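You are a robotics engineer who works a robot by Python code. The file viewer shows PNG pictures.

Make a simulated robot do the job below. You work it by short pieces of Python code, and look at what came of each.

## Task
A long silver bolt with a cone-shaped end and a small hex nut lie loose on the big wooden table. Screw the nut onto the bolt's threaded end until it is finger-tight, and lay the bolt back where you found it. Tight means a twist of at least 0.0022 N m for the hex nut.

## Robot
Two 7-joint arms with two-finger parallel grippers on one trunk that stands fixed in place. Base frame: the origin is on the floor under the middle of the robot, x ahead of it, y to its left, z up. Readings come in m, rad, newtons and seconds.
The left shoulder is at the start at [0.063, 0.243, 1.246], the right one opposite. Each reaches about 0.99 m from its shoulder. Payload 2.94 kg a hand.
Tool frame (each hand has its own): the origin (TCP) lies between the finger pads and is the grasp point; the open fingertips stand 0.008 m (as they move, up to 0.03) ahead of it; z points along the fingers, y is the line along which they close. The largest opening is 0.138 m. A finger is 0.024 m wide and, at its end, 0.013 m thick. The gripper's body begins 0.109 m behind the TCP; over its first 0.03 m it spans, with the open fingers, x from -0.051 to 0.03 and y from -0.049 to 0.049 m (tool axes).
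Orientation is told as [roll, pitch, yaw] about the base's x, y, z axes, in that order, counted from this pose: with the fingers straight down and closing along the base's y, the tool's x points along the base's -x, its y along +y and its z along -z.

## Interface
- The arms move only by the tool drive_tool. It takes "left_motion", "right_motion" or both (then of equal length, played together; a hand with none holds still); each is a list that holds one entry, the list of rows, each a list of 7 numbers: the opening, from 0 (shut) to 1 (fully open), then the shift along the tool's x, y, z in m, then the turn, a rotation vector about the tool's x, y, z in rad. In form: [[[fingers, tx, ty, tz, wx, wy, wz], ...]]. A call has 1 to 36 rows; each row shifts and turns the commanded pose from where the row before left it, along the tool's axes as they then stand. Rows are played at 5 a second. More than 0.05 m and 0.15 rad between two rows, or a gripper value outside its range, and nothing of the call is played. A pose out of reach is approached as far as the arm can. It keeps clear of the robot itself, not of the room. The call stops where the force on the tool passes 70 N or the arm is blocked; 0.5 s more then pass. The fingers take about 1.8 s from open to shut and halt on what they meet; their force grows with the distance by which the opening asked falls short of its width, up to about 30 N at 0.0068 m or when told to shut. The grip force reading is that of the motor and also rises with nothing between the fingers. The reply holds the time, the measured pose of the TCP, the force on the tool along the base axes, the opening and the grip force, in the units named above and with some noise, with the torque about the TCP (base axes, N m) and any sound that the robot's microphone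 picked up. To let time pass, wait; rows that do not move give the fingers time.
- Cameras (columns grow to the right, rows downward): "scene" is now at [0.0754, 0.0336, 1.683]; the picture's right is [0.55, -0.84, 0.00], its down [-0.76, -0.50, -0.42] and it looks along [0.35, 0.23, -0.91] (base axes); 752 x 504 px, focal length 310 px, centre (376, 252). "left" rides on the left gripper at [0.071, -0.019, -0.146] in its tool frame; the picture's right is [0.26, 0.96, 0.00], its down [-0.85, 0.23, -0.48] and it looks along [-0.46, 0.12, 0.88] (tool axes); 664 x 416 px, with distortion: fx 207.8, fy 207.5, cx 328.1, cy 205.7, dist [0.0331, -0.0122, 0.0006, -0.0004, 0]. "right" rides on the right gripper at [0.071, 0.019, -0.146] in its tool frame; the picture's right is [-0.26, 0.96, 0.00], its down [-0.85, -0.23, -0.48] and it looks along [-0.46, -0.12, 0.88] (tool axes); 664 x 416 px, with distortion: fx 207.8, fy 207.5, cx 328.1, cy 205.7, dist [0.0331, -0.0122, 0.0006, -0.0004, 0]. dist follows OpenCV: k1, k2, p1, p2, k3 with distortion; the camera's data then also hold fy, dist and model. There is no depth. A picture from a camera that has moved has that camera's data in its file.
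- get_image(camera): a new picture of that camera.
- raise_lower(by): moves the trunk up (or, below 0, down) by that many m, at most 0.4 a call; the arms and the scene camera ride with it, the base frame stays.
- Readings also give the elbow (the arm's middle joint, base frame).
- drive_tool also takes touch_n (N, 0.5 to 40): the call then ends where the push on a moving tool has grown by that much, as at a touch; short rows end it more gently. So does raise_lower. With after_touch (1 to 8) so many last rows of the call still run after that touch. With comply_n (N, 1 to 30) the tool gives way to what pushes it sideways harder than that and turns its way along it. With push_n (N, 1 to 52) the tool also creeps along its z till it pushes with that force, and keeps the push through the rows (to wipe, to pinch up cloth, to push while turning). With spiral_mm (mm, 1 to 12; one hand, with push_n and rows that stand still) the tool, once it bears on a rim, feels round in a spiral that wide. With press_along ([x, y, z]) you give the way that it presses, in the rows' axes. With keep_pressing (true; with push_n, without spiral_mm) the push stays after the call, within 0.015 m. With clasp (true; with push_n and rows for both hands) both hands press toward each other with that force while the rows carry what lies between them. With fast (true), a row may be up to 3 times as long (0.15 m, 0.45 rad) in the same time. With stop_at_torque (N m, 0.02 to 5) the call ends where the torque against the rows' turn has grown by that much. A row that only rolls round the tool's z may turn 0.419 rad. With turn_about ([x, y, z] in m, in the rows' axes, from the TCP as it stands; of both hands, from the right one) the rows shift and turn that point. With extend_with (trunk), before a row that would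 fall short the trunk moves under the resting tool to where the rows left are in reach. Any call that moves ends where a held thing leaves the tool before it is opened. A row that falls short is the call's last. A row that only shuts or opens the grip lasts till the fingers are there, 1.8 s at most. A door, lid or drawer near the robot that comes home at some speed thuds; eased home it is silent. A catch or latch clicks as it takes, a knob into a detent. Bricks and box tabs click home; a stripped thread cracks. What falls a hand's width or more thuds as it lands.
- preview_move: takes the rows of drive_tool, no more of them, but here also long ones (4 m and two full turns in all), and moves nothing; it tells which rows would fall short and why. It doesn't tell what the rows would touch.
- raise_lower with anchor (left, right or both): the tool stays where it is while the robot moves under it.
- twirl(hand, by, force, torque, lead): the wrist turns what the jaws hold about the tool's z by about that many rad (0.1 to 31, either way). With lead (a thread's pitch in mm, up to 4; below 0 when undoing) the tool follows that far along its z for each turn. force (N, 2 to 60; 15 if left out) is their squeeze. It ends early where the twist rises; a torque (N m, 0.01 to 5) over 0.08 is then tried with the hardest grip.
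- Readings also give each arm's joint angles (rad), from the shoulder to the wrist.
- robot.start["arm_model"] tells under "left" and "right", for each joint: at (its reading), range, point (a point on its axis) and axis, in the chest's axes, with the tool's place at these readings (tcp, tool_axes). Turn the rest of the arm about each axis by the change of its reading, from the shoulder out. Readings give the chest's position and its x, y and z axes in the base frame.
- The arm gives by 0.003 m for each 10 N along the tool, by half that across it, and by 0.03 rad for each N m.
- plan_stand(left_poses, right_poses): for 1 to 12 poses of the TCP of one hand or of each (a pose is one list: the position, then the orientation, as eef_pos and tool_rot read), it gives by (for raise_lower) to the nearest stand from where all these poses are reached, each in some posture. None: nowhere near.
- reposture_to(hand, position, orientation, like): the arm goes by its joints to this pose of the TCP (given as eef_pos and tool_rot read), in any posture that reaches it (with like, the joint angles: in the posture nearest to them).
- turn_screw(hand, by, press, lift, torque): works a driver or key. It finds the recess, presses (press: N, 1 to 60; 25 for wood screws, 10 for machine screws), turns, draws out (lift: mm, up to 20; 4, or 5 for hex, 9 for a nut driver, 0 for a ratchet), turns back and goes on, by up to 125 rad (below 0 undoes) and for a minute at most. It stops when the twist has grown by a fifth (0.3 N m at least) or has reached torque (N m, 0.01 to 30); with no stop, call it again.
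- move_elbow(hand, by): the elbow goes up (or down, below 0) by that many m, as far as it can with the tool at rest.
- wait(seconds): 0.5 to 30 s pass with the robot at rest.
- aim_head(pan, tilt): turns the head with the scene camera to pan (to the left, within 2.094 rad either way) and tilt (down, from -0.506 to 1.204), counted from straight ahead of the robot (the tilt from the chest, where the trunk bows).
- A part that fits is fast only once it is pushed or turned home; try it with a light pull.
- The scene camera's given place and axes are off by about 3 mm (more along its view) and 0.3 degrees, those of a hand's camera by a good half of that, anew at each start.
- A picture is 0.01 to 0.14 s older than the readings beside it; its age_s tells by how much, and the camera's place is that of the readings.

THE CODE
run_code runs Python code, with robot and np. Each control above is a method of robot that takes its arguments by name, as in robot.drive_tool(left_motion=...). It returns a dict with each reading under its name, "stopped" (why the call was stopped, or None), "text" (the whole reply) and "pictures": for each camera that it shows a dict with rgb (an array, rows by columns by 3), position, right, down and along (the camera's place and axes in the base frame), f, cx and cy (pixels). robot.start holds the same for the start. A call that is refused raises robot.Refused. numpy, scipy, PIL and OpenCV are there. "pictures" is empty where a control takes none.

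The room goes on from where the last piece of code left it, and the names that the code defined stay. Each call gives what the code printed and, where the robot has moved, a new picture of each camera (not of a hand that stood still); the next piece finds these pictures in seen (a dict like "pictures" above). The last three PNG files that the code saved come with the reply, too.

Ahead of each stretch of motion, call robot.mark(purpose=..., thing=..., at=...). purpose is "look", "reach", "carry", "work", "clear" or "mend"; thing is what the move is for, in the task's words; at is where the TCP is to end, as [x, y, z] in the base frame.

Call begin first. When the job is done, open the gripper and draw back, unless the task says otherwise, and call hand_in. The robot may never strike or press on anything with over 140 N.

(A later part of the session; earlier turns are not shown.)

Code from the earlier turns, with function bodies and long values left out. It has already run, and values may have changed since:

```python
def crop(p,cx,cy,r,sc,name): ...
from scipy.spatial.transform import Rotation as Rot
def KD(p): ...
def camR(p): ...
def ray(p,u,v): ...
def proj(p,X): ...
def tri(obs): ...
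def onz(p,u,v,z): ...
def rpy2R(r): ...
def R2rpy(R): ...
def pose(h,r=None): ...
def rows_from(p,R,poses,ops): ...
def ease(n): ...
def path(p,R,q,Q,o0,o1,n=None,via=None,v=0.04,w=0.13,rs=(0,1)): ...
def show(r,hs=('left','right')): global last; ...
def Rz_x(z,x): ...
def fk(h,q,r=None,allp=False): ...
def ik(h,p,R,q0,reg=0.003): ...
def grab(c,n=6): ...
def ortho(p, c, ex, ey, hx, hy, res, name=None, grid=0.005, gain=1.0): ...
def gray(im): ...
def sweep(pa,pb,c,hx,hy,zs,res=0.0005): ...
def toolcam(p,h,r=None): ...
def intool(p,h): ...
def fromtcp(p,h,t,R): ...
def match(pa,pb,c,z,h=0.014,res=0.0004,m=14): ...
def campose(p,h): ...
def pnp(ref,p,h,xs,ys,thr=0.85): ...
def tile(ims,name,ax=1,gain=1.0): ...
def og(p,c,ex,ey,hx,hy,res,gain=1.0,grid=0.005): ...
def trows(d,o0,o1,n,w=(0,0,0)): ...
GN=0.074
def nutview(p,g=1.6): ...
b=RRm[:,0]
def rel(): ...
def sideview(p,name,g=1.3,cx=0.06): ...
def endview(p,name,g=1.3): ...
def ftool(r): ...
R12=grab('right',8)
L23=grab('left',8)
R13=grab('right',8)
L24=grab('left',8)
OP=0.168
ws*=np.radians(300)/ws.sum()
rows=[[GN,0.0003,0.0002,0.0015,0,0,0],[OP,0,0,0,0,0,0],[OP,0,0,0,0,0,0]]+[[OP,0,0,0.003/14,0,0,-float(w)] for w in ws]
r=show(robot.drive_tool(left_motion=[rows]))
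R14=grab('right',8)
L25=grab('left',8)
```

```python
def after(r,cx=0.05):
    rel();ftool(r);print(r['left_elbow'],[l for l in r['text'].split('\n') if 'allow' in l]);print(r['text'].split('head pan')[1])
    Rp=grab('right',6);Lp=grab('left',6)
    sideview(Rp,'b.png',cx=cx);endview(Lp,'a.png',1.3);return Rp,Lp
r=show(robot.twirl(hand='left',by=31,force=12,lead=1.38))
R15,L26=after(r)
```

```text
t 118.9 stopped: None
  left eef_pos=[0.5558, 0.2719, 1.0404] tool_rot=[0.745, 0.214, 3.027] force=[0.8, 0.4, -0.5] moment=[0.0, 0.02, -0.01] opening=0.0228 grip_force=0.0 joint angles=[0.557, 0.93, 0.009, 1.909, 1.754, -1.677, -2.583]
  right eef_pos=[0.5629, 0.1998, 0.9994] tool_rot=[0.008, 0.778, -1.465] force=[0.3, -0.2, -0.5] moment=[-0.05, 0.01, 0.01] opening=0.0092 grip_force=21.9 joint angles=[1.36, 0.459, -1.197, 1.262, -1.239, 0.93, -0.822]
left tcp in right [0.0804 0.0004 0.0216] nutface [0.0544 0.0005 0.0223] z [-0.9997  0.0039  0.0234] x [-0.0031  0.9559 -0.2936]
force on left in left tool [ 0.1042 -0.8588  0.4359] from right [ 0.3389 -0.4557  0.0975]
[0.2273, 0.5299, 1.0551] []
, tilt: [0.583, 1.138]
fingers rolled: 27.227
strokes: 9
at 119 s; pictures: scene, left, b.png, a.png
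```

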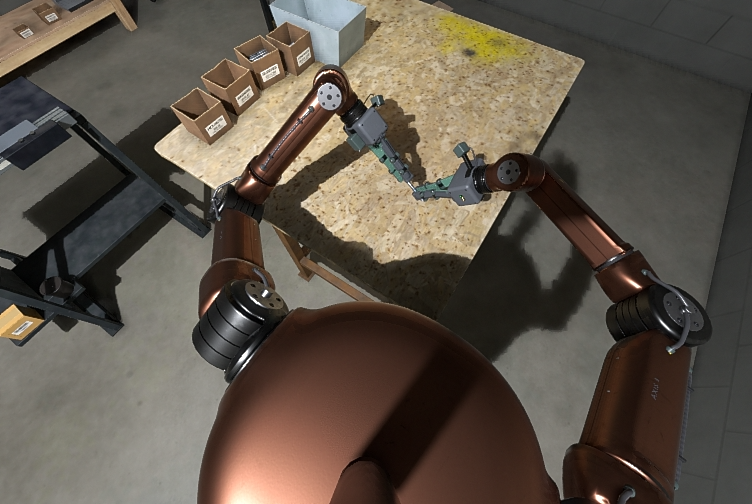

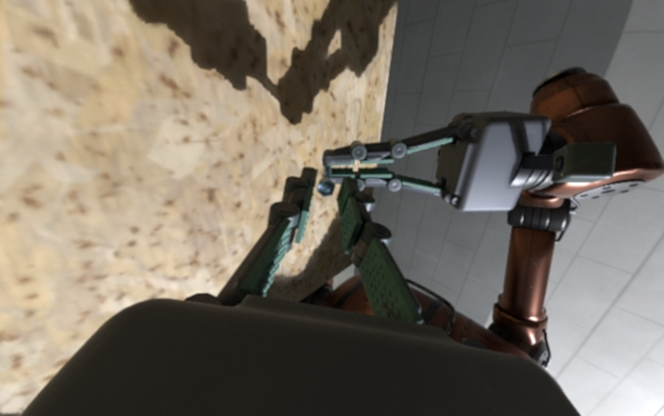

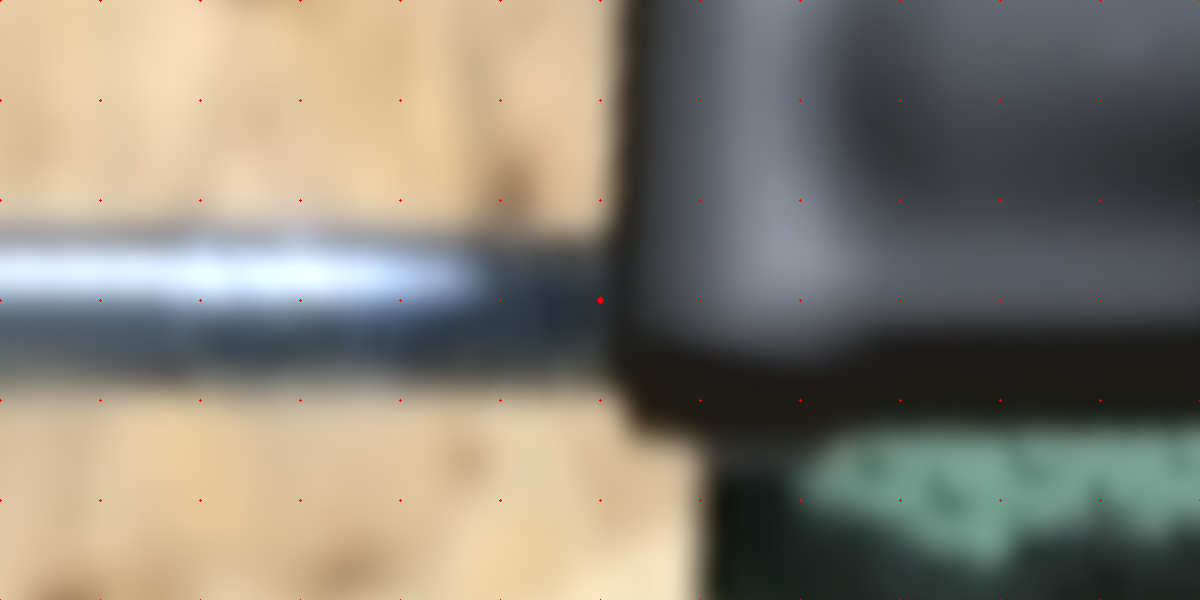

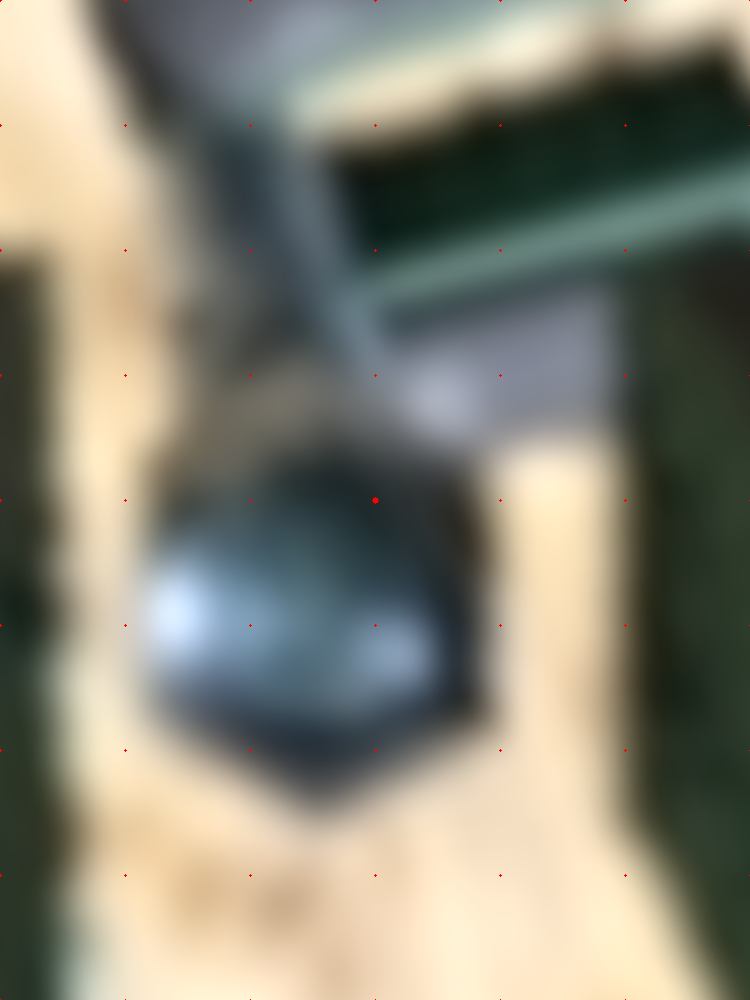

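```python
tl,Rlc=campose(L26,'left');tr,Rrc=campose(R15,'right');print(Rrc.T@Rlc[:,2],Rrc.T@(tl-tr))
def rollback(shift=(0,0,0),fix=1.0,back=np.radians(300),op=OP):
    # roll the open hand back, bringing its axis onto the bolt's; shift (present left tool axes) moves the point at the nut
    pl,Rl=pose('left');pr,Rr=pose('right')
    zt=Rl.T@(-Rr[:,0]);w=np.cross([0,0,1],zt)*fix
    ws=np.array([.2]+[.403]*int(round((back-.4)/.403))+[.2]);ws*=back/ws.sum();S=np.cumsum(ws)/back
    c=np.array([0,0,0.02]);poses=[]
    for s in S:
        Q=Rot.from_rotvec(w*s).as_matrix()@Rot.from_rotvec([0,0,-back*s]).as_matrix()
        poses.append((c+np.array(shift)*s-Q@c,Q))
    return rows_from(np.zeros(3),np.eye(3),poses,[op]*len(S))
r=show(robot.drive_tool(left_motion=[rollback(shift=(-0.0003,-0.0007,0))]))
R16,L27=after(r)
```

```text
[-0.9998  0.0051  0.0181] [ 0.0811 -0.0014  0.0224]
t 122.5 stopped: None
  left eef_pos=[0.5557, 0.2731, 1.0401] tool_rot=[0.222, 0.77, 1.989] force=[0.5, 0.4, 0.0] moment=[-0.01, 0.01, 0.0] opening=0.0224 grip_force=0.0 joint angles=[0.705, 1.339, -0.445, 1.888, 2.091, -1.239, 2.487]
  right eef_pos=[0.5628, 0.1999, 0.9998] tool_rot=[0.008, 0.778, -1.465] force=[-0.3, -0.3, 0.5] moment=[0.0, -0.03, 0.02] opening=0.0092 grip_force=22.4 joint angles=[1.36, 0.459, -1.197, 1.262, -1.239, 0.93, -0.822]
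left tcp in right [0.0807 0.0005 0.0229] nutface [0.0547 0.0005 0.0229] z [-1.     -0.0008 -0.0022] x [ 0.002   0.2284 -0.9736]
force on left in left tool [-0.1166 -0.5793 -0.2467] from right [-0.4574 -0.442   0.1595]
[0.2071, 0.5903, 1.1896] ["left joints allow a turn about the tool's z of: [5.585, -0.524]"]
, tilt: [0.583, 1.138]
at 122 s; pictures: scene, left, b.png, a.png
```

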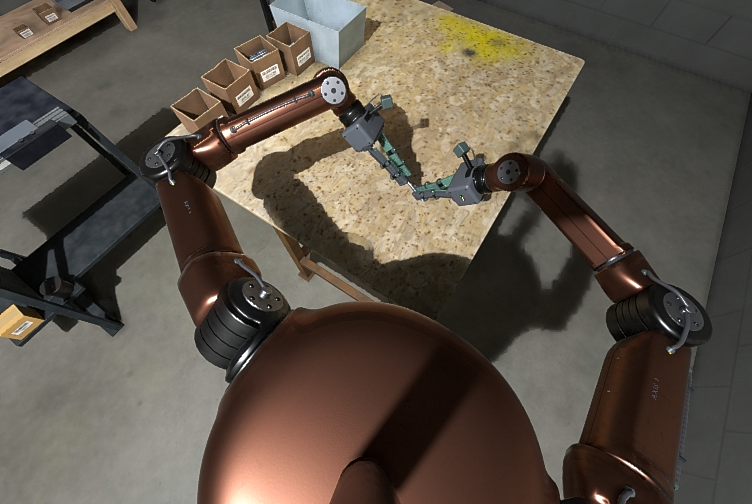

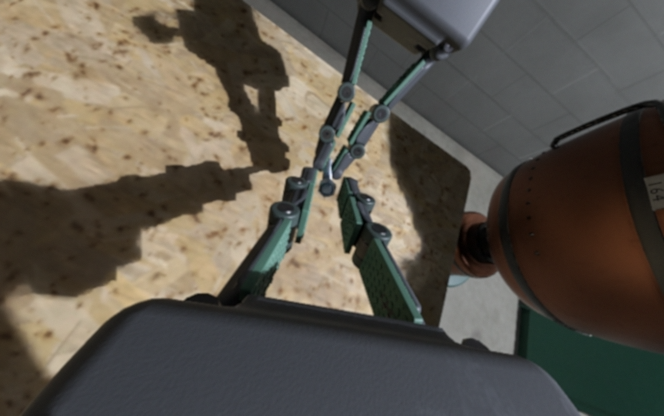

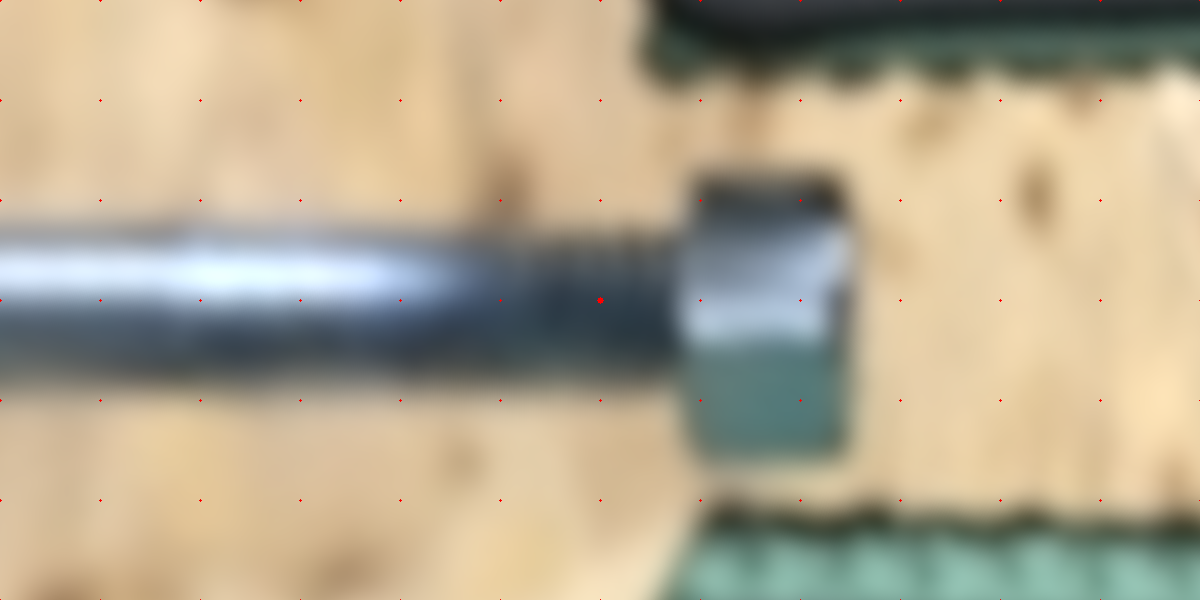

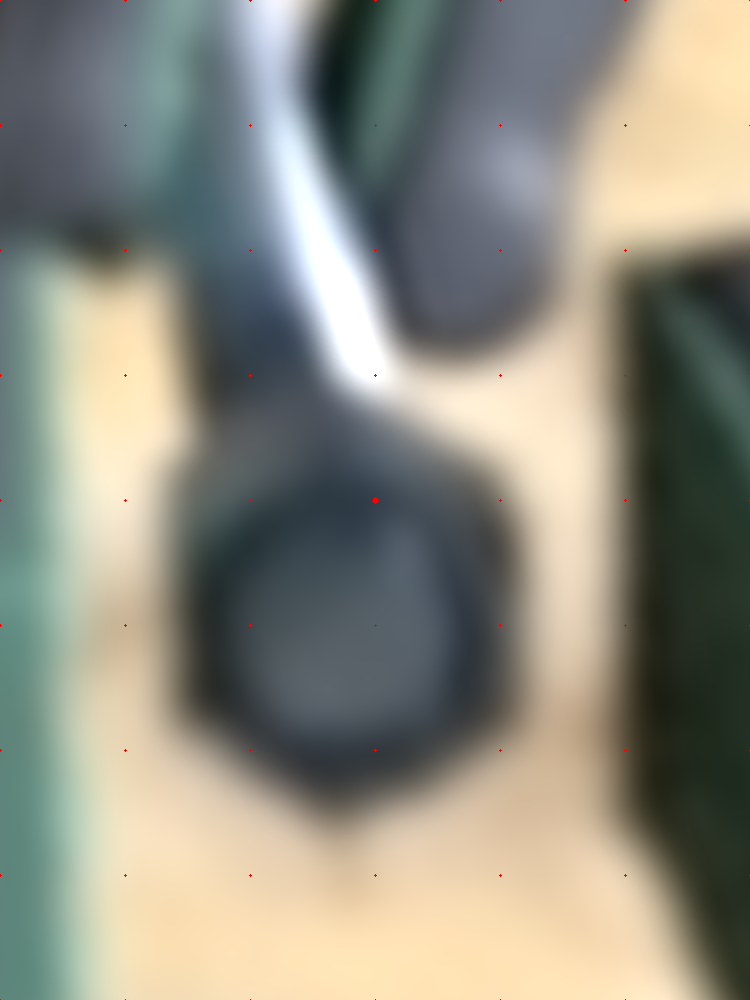

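```python
r=show(robot.twirl(hand='left',by=5.236,force=12,lead=1.52),['left']);rel();print(r['left_elbow'],r['text'].split('head pan')[1])
print([k for k in r.keys()])
```

```text
t 130.2 stopped: None
  left eef_pos=[0.5571, 0.2726, 1.0382] tool_rot=[0.771, 0.209, 3.031] force=[0.0, 0.5, 0.2] moment=[0.0, 0.0, -0.02] opening=0.0227 grip_force=0.1 joint angles=[0.55, 0.908, 0.028, 1.895, 1.756, -1.691, -2.592]
left tcp in right [0.0791 0.0017 0.0238] nutface [0.0531 0.0016 0.0237] z [-1.     -0.0043 -0.0004] x [-0.004   0.9578 -0.2876]
[0.2326, 0.5242, 1.0486] , tilt: [0.583, 1.138]
fingers rolled: 5.236
strokes: 2
['stopped', 'text', 'clock', 'left_eef_pos', 'left_tool_rot', 'left_force', 'left_mean force', 'left_moment', 'left_opening', 'left_grip_force', 'left_joint angles', 'left_elbow', 'right_eef_pos', 'right_tool_rot', 'right_force', 'right_mean force', 'right_moment', 'right_opening', 'right_grip_force', 'right_joint angles', 'right_elbow', 'trunk travel left (down, up)', 'chest position', 'chest axes', 'head pan, tilt', 'fingers rolled', 'strokes', 'pictures']
at 130 s; pictures: scene, left
```

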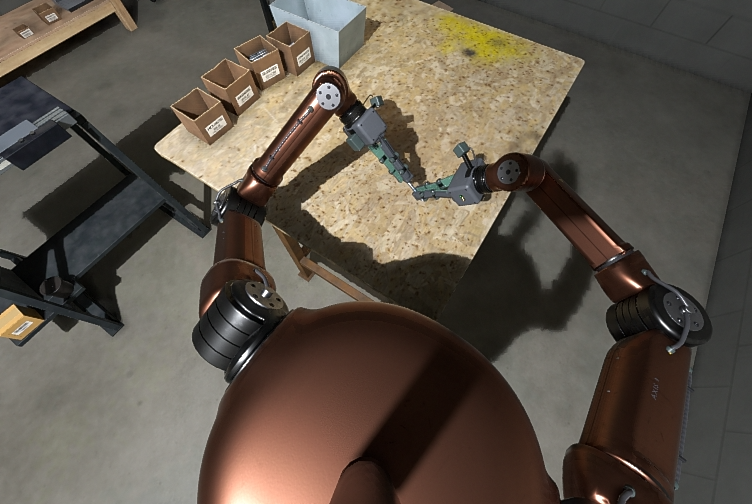

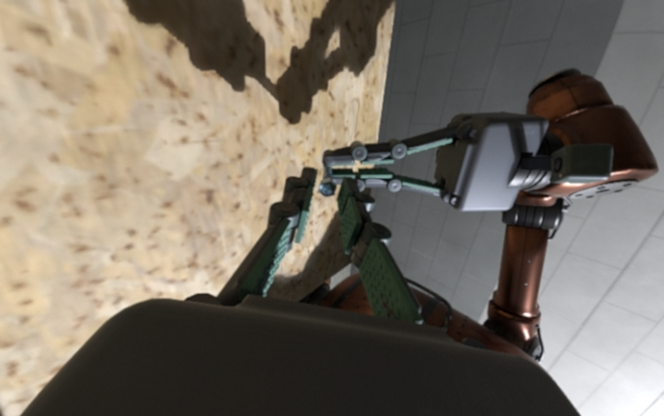

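```python
r=show(robot.move_elbow(hand='left',by=0.16),['left']);rel();print(r['left_elbow'],r['text'].split('head pan')[1])
pl,Rl=pose('left');pr,Rr=pose('right');e=Rr.T@(pl+Rl[:,2]*0.02-pr)
assert abs(e[1]-0.0005)<0.0025 and abs(e[2]-0.0228)<0.0025
r=show(robot.twirl(hand='left',by=31,force=10,lead=1.55))
R17,L28=after(r)
```

```text
t 131.9 stopped: None
  left eef_pos=[0.5573, 0.2717, 1.0385] tool_rot=[0.771, 0.209, 3.032] force=[0.4, 0.0, -0.5] moment=[-0.02, 0.01, -0.01] opening=0.0227 grip_force=0.2 joint angles=[0.794, 1.4, -0.579, 1.883, 2.157, -1.176, -2.789]
left tcp in right [0.0786 0.0018 0.0227] nutface [0.0526 0.0017 0.0227] z [-1.     -0.0036 -0.0004] x [-0.0033  0.958  -0.2869]
[0.2067, 0.5917, 1.213] , tilt: [0.583, 1.138]
t 191.2 stopped: None
  left eef_pos=[0.5568, 0.2671, 1.0331] tool_rot=[0.755, 0.212, 3.035] force=[0.3, -0.8, 0.5] moment=[0.01, 0.0, 0.03] opening=0.0227 grip_force=0.1 joint angles=[0.552, 0.953, -0.026, 1.915, 1.766, -1.625, -2.585]
  right eef_pos=[0.5628, 0.1998, 0.9995] tool_rot=[0.008, 0.778, -1.465] force=[-0.2, -0.7, -0.7] moment=[-0.01, 0.0, 0.02] opening=0.0092 grip_force=21.9 joint angles=[1.361, 0.461, -1.196, 1.264, -1.239, 0.93, -0.819]
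left tcp in right [0.0717 0.001  0.0235] nutface [0.0457 0.0011 0.0239] z [-0.9999  0.0052  0.0144] x [ 0.0009  0.958  -0.2869]
force on left in left tool [-0.4838  0.1259  0.1019] from right [-0.6716  0.5935 -0.2018]
[0.2255, 0.534, 1.0593] []
, tilt: [0.583, 1.138]
fingers rolled: 25.133
strokes: 9
at 191 s; pictures: scene, left, b.png, a.png
```

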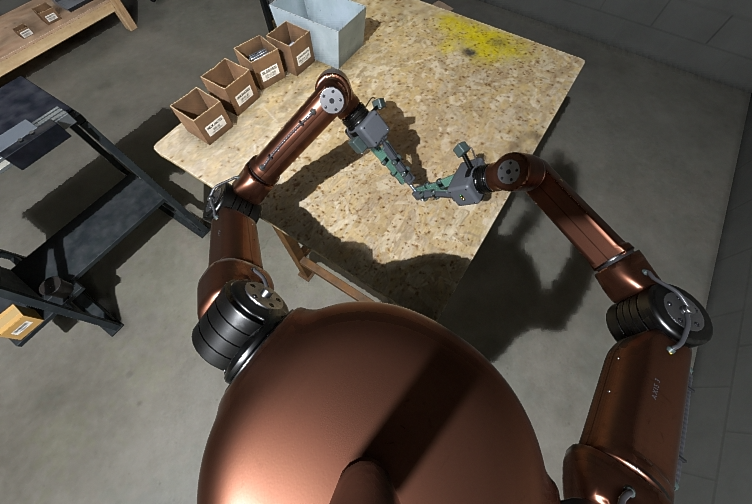

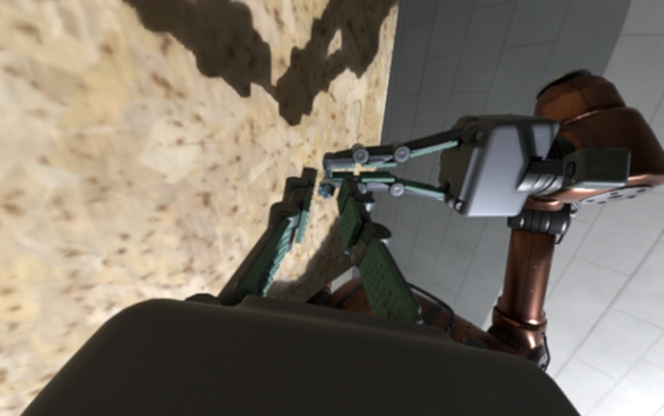

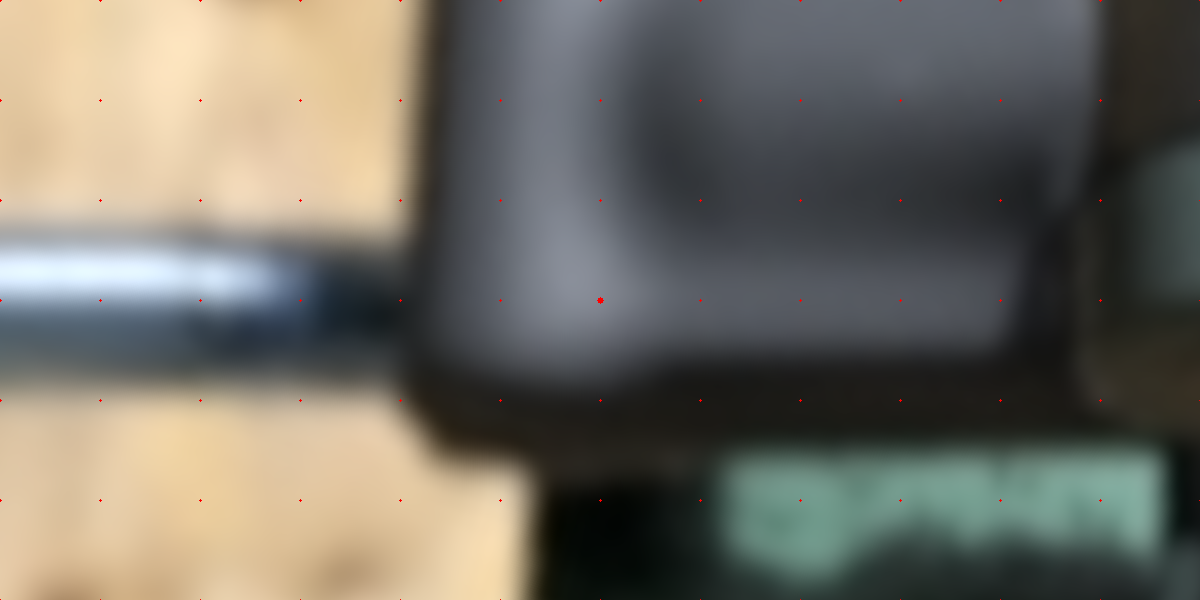

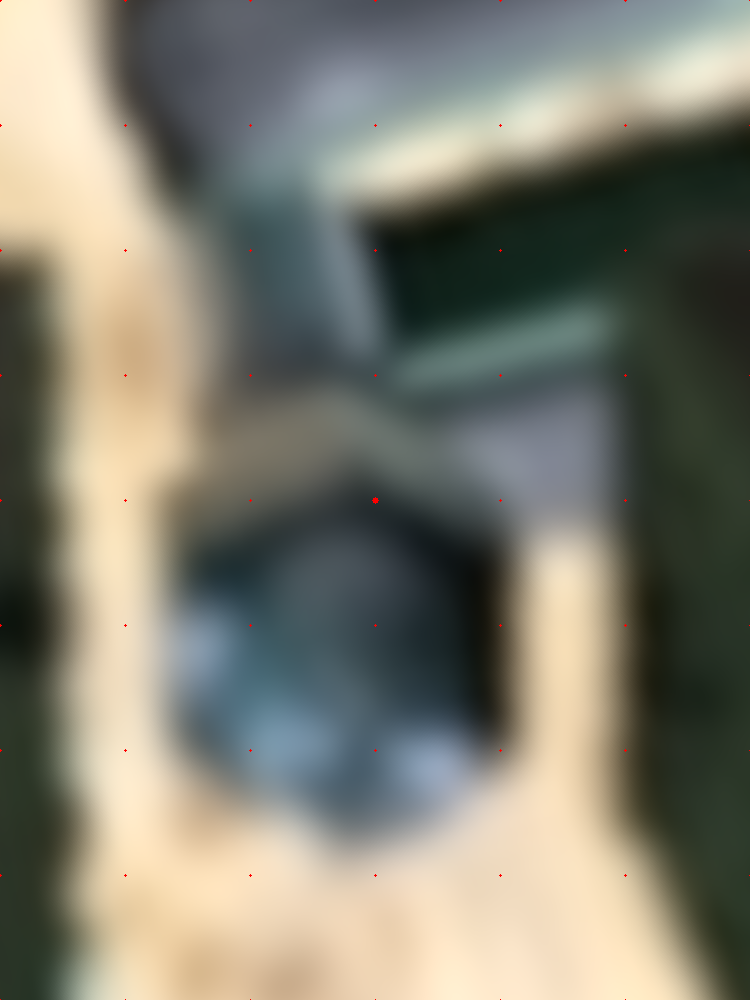

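```python
r=show(robot.drive_tool(left_motion=[rollback(shift=(-0.0003,0,0),back=np.radians(120))]),['left'])
R18,L29=after(r,0.04)
```

```text
t 193.0 stopped: None
  left eef_pos=[0.5573, 0.2669, 1.0328] tool_rot=[-0.22, -0.77, -1.153] force=[-0.5, 0.5, -0.7] moment=[0.0, 0.01, 0.01] opening=0.0227 grip_force=0.1 joint angles=[0.572, 1.096, -0.155, 1.902, 1.88, -1.468, -0.541]
left tcp in right [0.0711 0.0014 0.0236] nutface [0.0451 0.0014 0.0236] z [-1.      0.0009 -0.0017] x [-0.0019 -0.2282  0.9736]
force on left in left tool [ 0.961  -0.2386  0.0976] from right [-0.8414 -0.8775 -0.1096]
[0.2164, 0.5613, 1.1007] ["left joints allow a turn about the tool's z of: [2.443, -3.665]"]
, tilt: [0.583, 1.138]
at 193 s; pictures: scene, left, b.png, a.png
```

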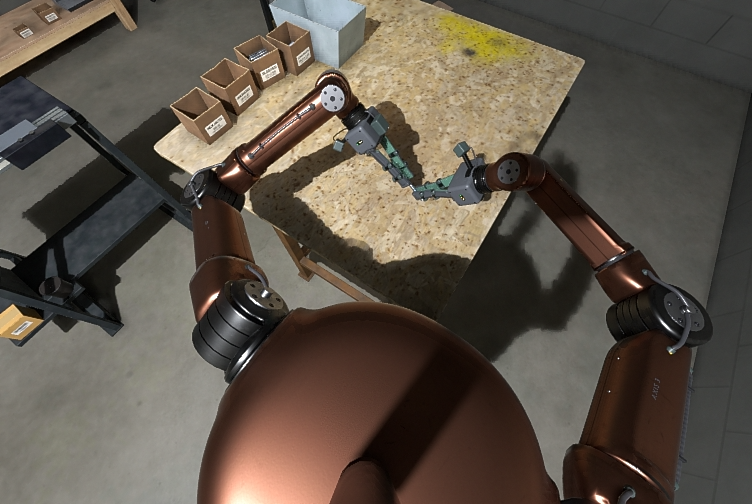

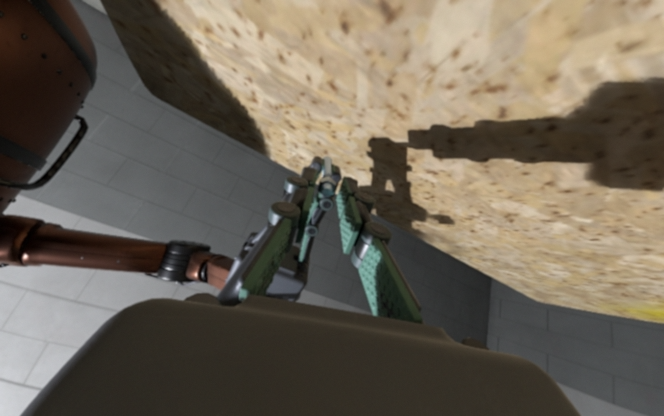

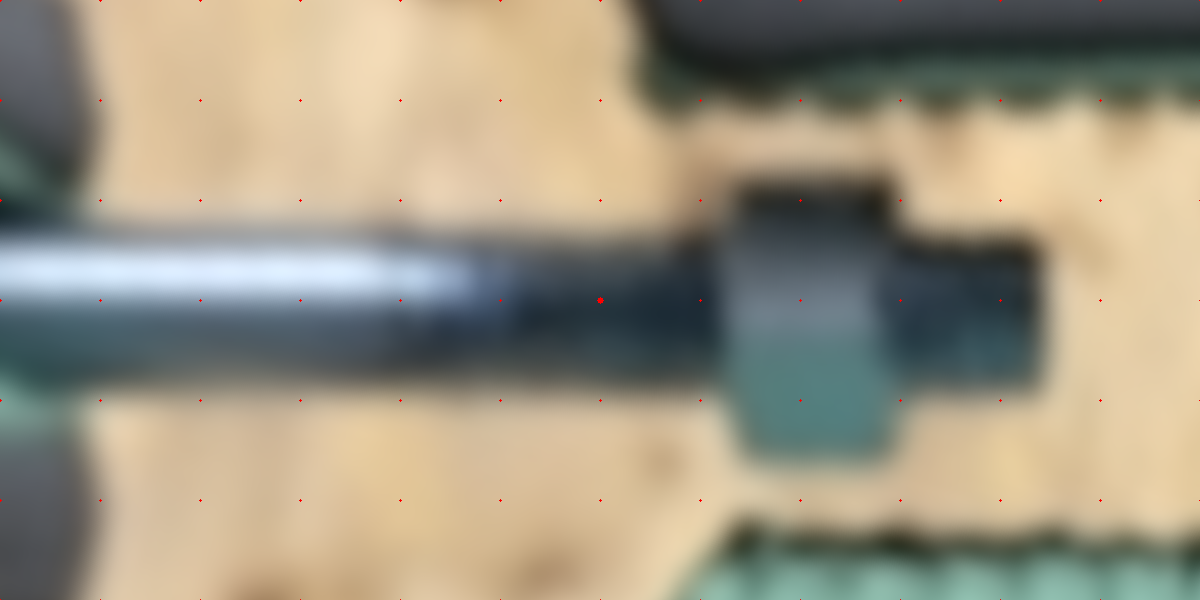

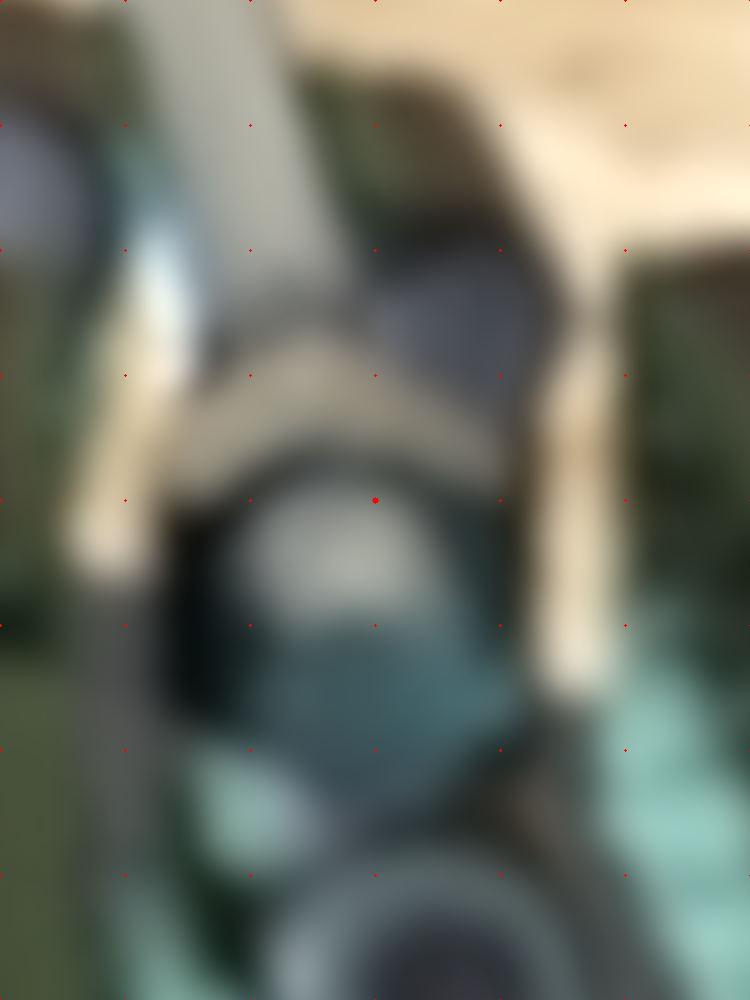

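```python
r=show(robot.twirl(hand='left',by=31,force=10,lead=1.5))
R19,L30=after(r,0.04)
```

```text
t 255.2 stopped: None
  left eef_pos=[0.5573, 0.2615, 1.0262] tool_rot=[0.759, 0.218, 3.033] force=[0.1, 0.5, 0.6] moment=[0.02, 0.0, 0.02] opening=0.0227 grip_force=0.1 joint angles=[0.545, 0.906, -0.005, 1.92, 1.73, -1.653, -2.585]
  right eef_pos=[0.5628, 0.1997, 0.9995] tool_rot=[0.008, 0.778, -1.465] force=[0.6, -0.5, -0.8] moment=[-0.02, 0.0, 0.04] opening=0.0092 grip_force=22.1 joint angles=[1.361, 0.461, -1.196, 1.264, -1.239, 0.93, -0.819]
left tcp in right [0.0629 0.0009 0.0245] nutface [0.0369 0.001  0.0248] z [-0.9999  0.0068  0.0092] x [ 0.0038  0.9563 -0.2922]
force on left in left tool [-0.2751 -0.1642  0.7343] from right [-0.4889  0.4555 -0.0278]
[0.2257, 0.5229, 1.0429] []
, tilt: [0.583, 1.138]
fingers rolled: 27.227
strokes: 10
at 255 s; pictures: scene, left, b.png, a.png
```

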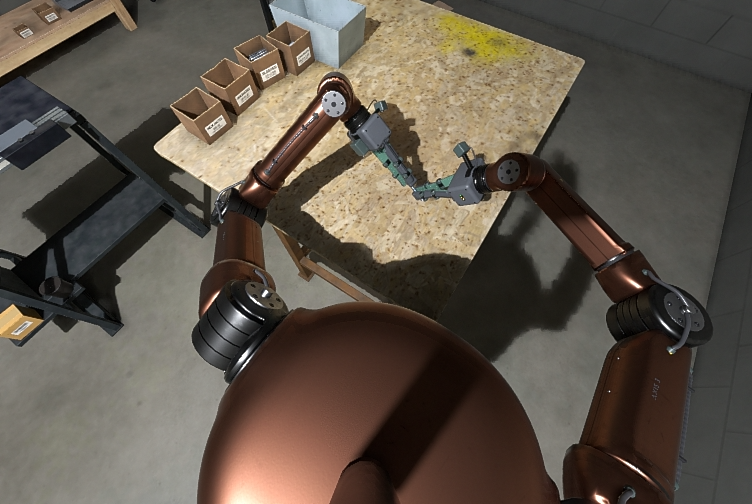

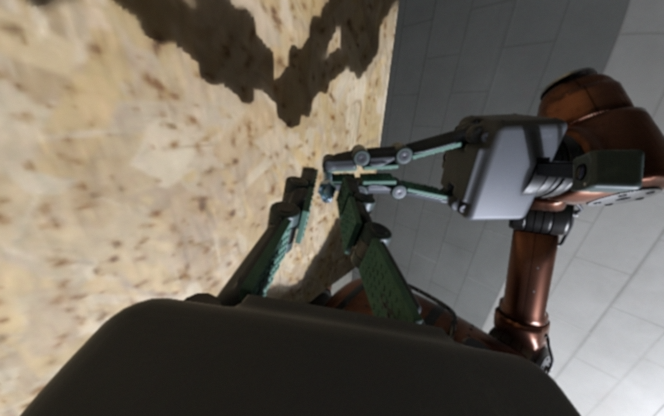

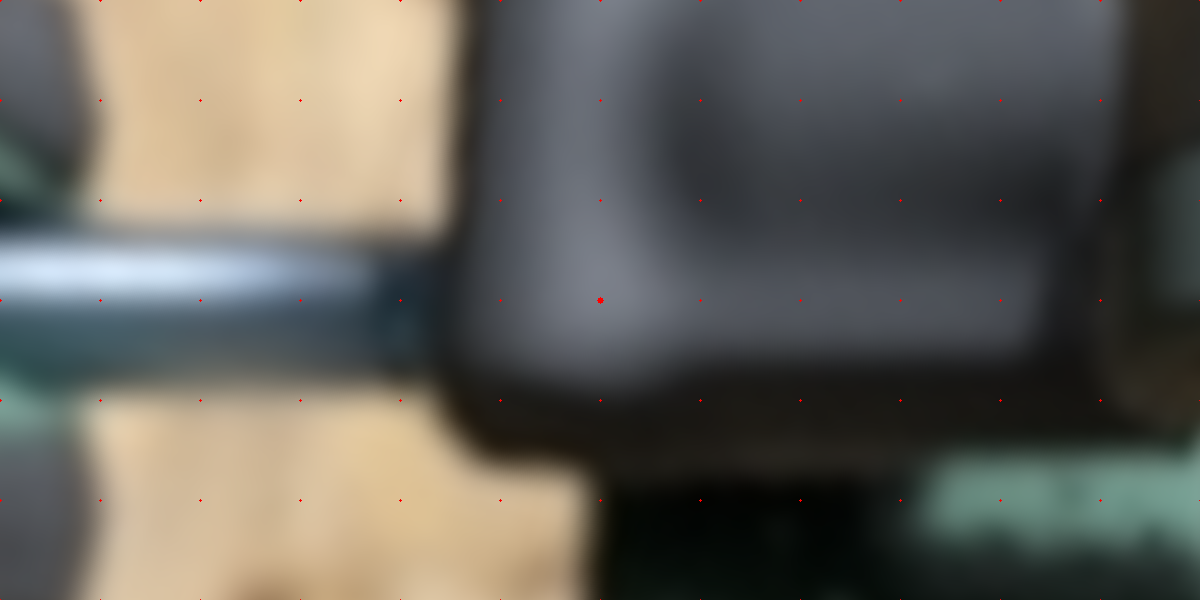

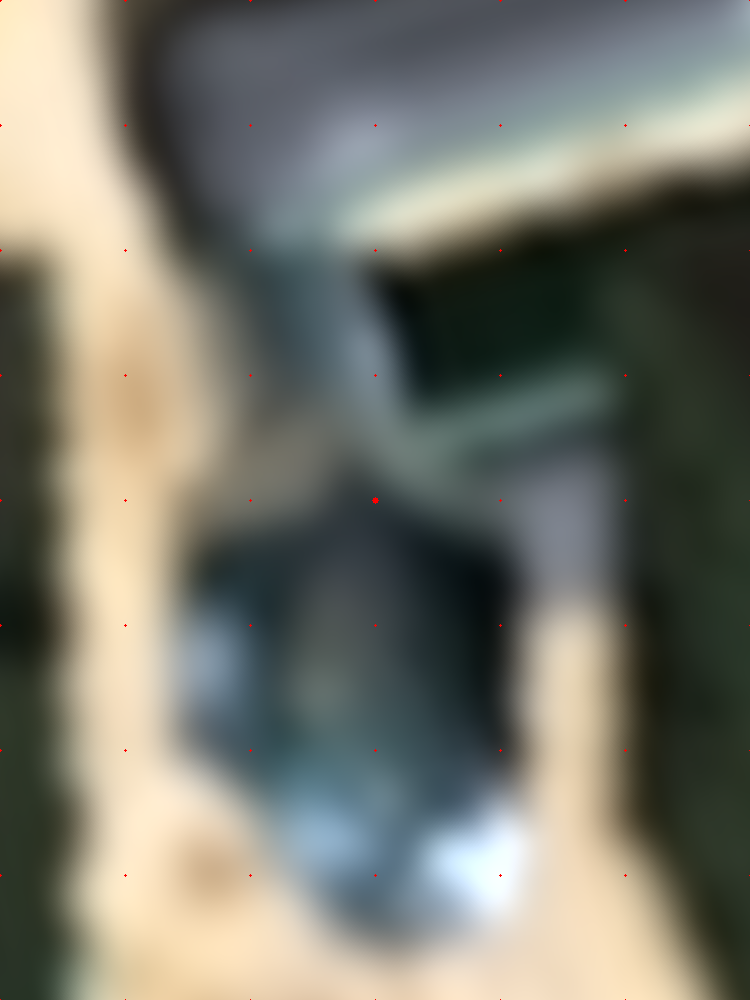

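```python
r=show(robot.drive_tool(left_motion=[rollback(shift=(-0.0003,0.0002,-0.0005),back=np.radians(120))]),['left'])
R20=grab('right',6);sideview(R20,'c.png',cx=0.04)
r=show(robot.twirl(hand='left',by=31,force=10,lead=1.5))
R21,L31=after(r,0.04)
```

```text
t 257.2 stopped: None
  left eef_pos=[0.5563, 0.2613, 1.0271] tool_rot=[-0.216, -0.775, -1.157] force=[-0.5, 0.4, -0.1] moment=[-0.01, 0.01, 0.01] opening=0.0227 grip_force=0.1 joint angles=[0.555, 1.044, -0.122, 1.911, 1.836, -1.499, -0.531]
t 319.0 stopped: None
  left eef_pos=[0.5579, 0.2544, 1.0202] tool_rot=[0.758, 0.218, 3.024] force=[0.0, 0.1, -0.2] moment=[-0.01, 0.02, 0.01] opening=0.0227 grip_force=0.0 joint angles=[0.543, 0.899, -0.023, 1.92, 1.723, -1.642, -2.592]
  right eef_pos=[0.5628, 0.1999, 0.9997] tool_rot=[0.008, 0.778, -1.465] force=[-1.1, -0.3, -1.0] moment=[-0.03, 0.0, 0.01] opening=0.0092 grip_force=22.1 joint angles=[1.361, 0.461, -1.196, 1.264, -1.239, 0.93, -0.82]
left tcp in right [0.0534 0.0007 0.0238] nutface [0.0274 0.0007 0.0241] z [-0.9999  0.0008  0.0101] x [-0.0023  0.9545 -0.2982]
force on left in left tool [ 0.0239 -0.0127  0.0517] from right [ 0.1893  0.165  -0.0682]
[0.2271, 0.5198, 1.0438] []
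, tilt: [0.583, 1.138]
fingers rolled: 27.227
strokes: 10
at 319 s; pictures: scene, left, c.png, b.png, a.png
```

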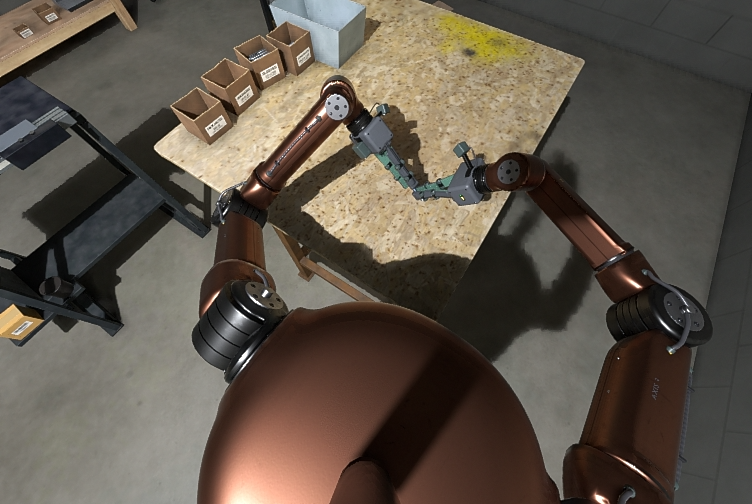

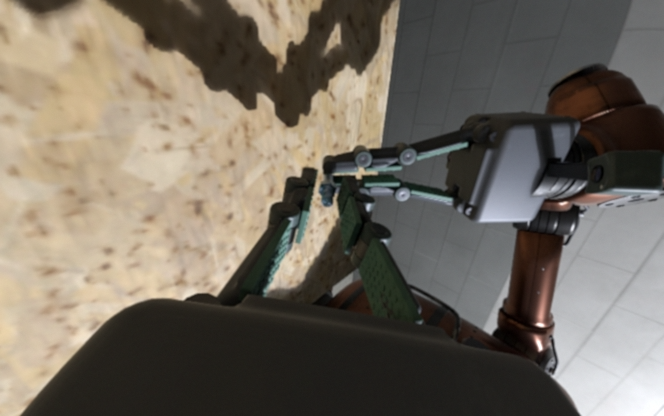

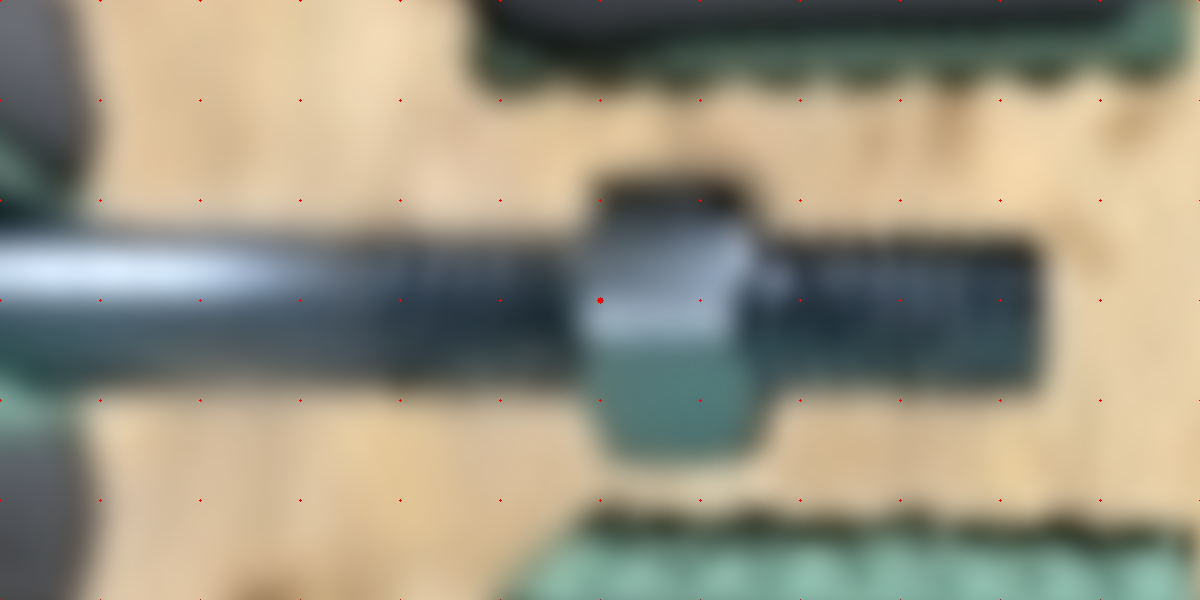

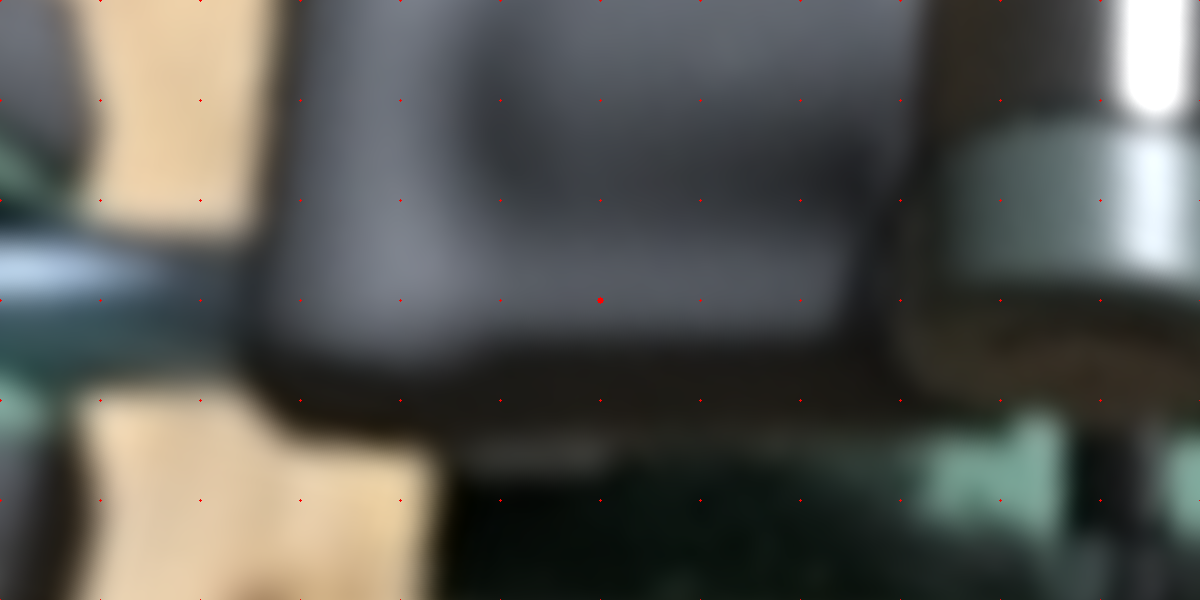

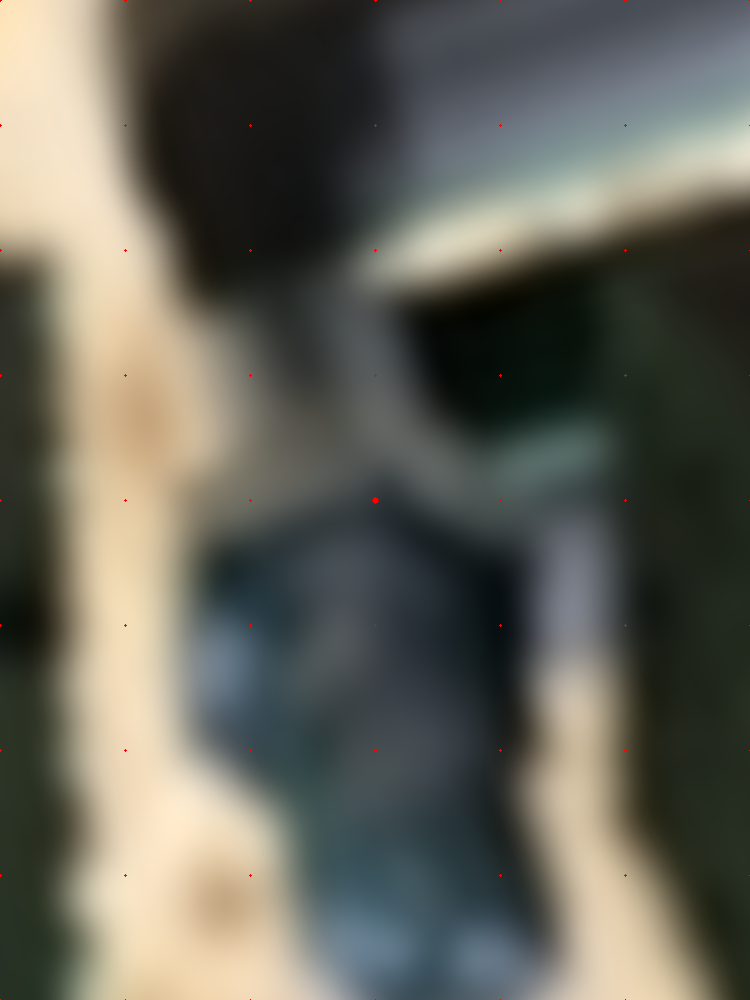

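```python
r=show(robot.drive_tool(left_motion=[rollback(shift=(0,0.0007,-0.0025),back=np.radians(120))]),['left'])
R22,L32=after(r,0.04)
```

```text
t 320.8 stopped: None
  left eef_pos=[0.5576, 0.2577, 1.0236] tool_rot=[-0.215, -0.774, -1.163] force=[0.3, -0.5, -1.0] moment=[0.01, -0.03, 0.02] opening=0.0227 grip_force=0.0 joint angles=[0.557, 1.042, -0.133, 1.915, 1.831, -1.492, -0.534]
left tcp in right [0.0581 0.0006 0.0237] nutface [0.0321 0.0006 0.0236] z [-1.     -0.0005 -0.0045] x [-0.0043 -0.2205  0.9754]
force on left in left tool [0.2857 0.3141 1.0769] from right [ 0.0506 -0.4443 -0.8124]
[0.2183, 0.5494, 1.0827] ["left joints allow a turn about the tool's z of: [2.443, -3.665]"]
, tilt: [0.583, 1.138]
at 321 s; pictures: scene, left, b.png, a.png
```

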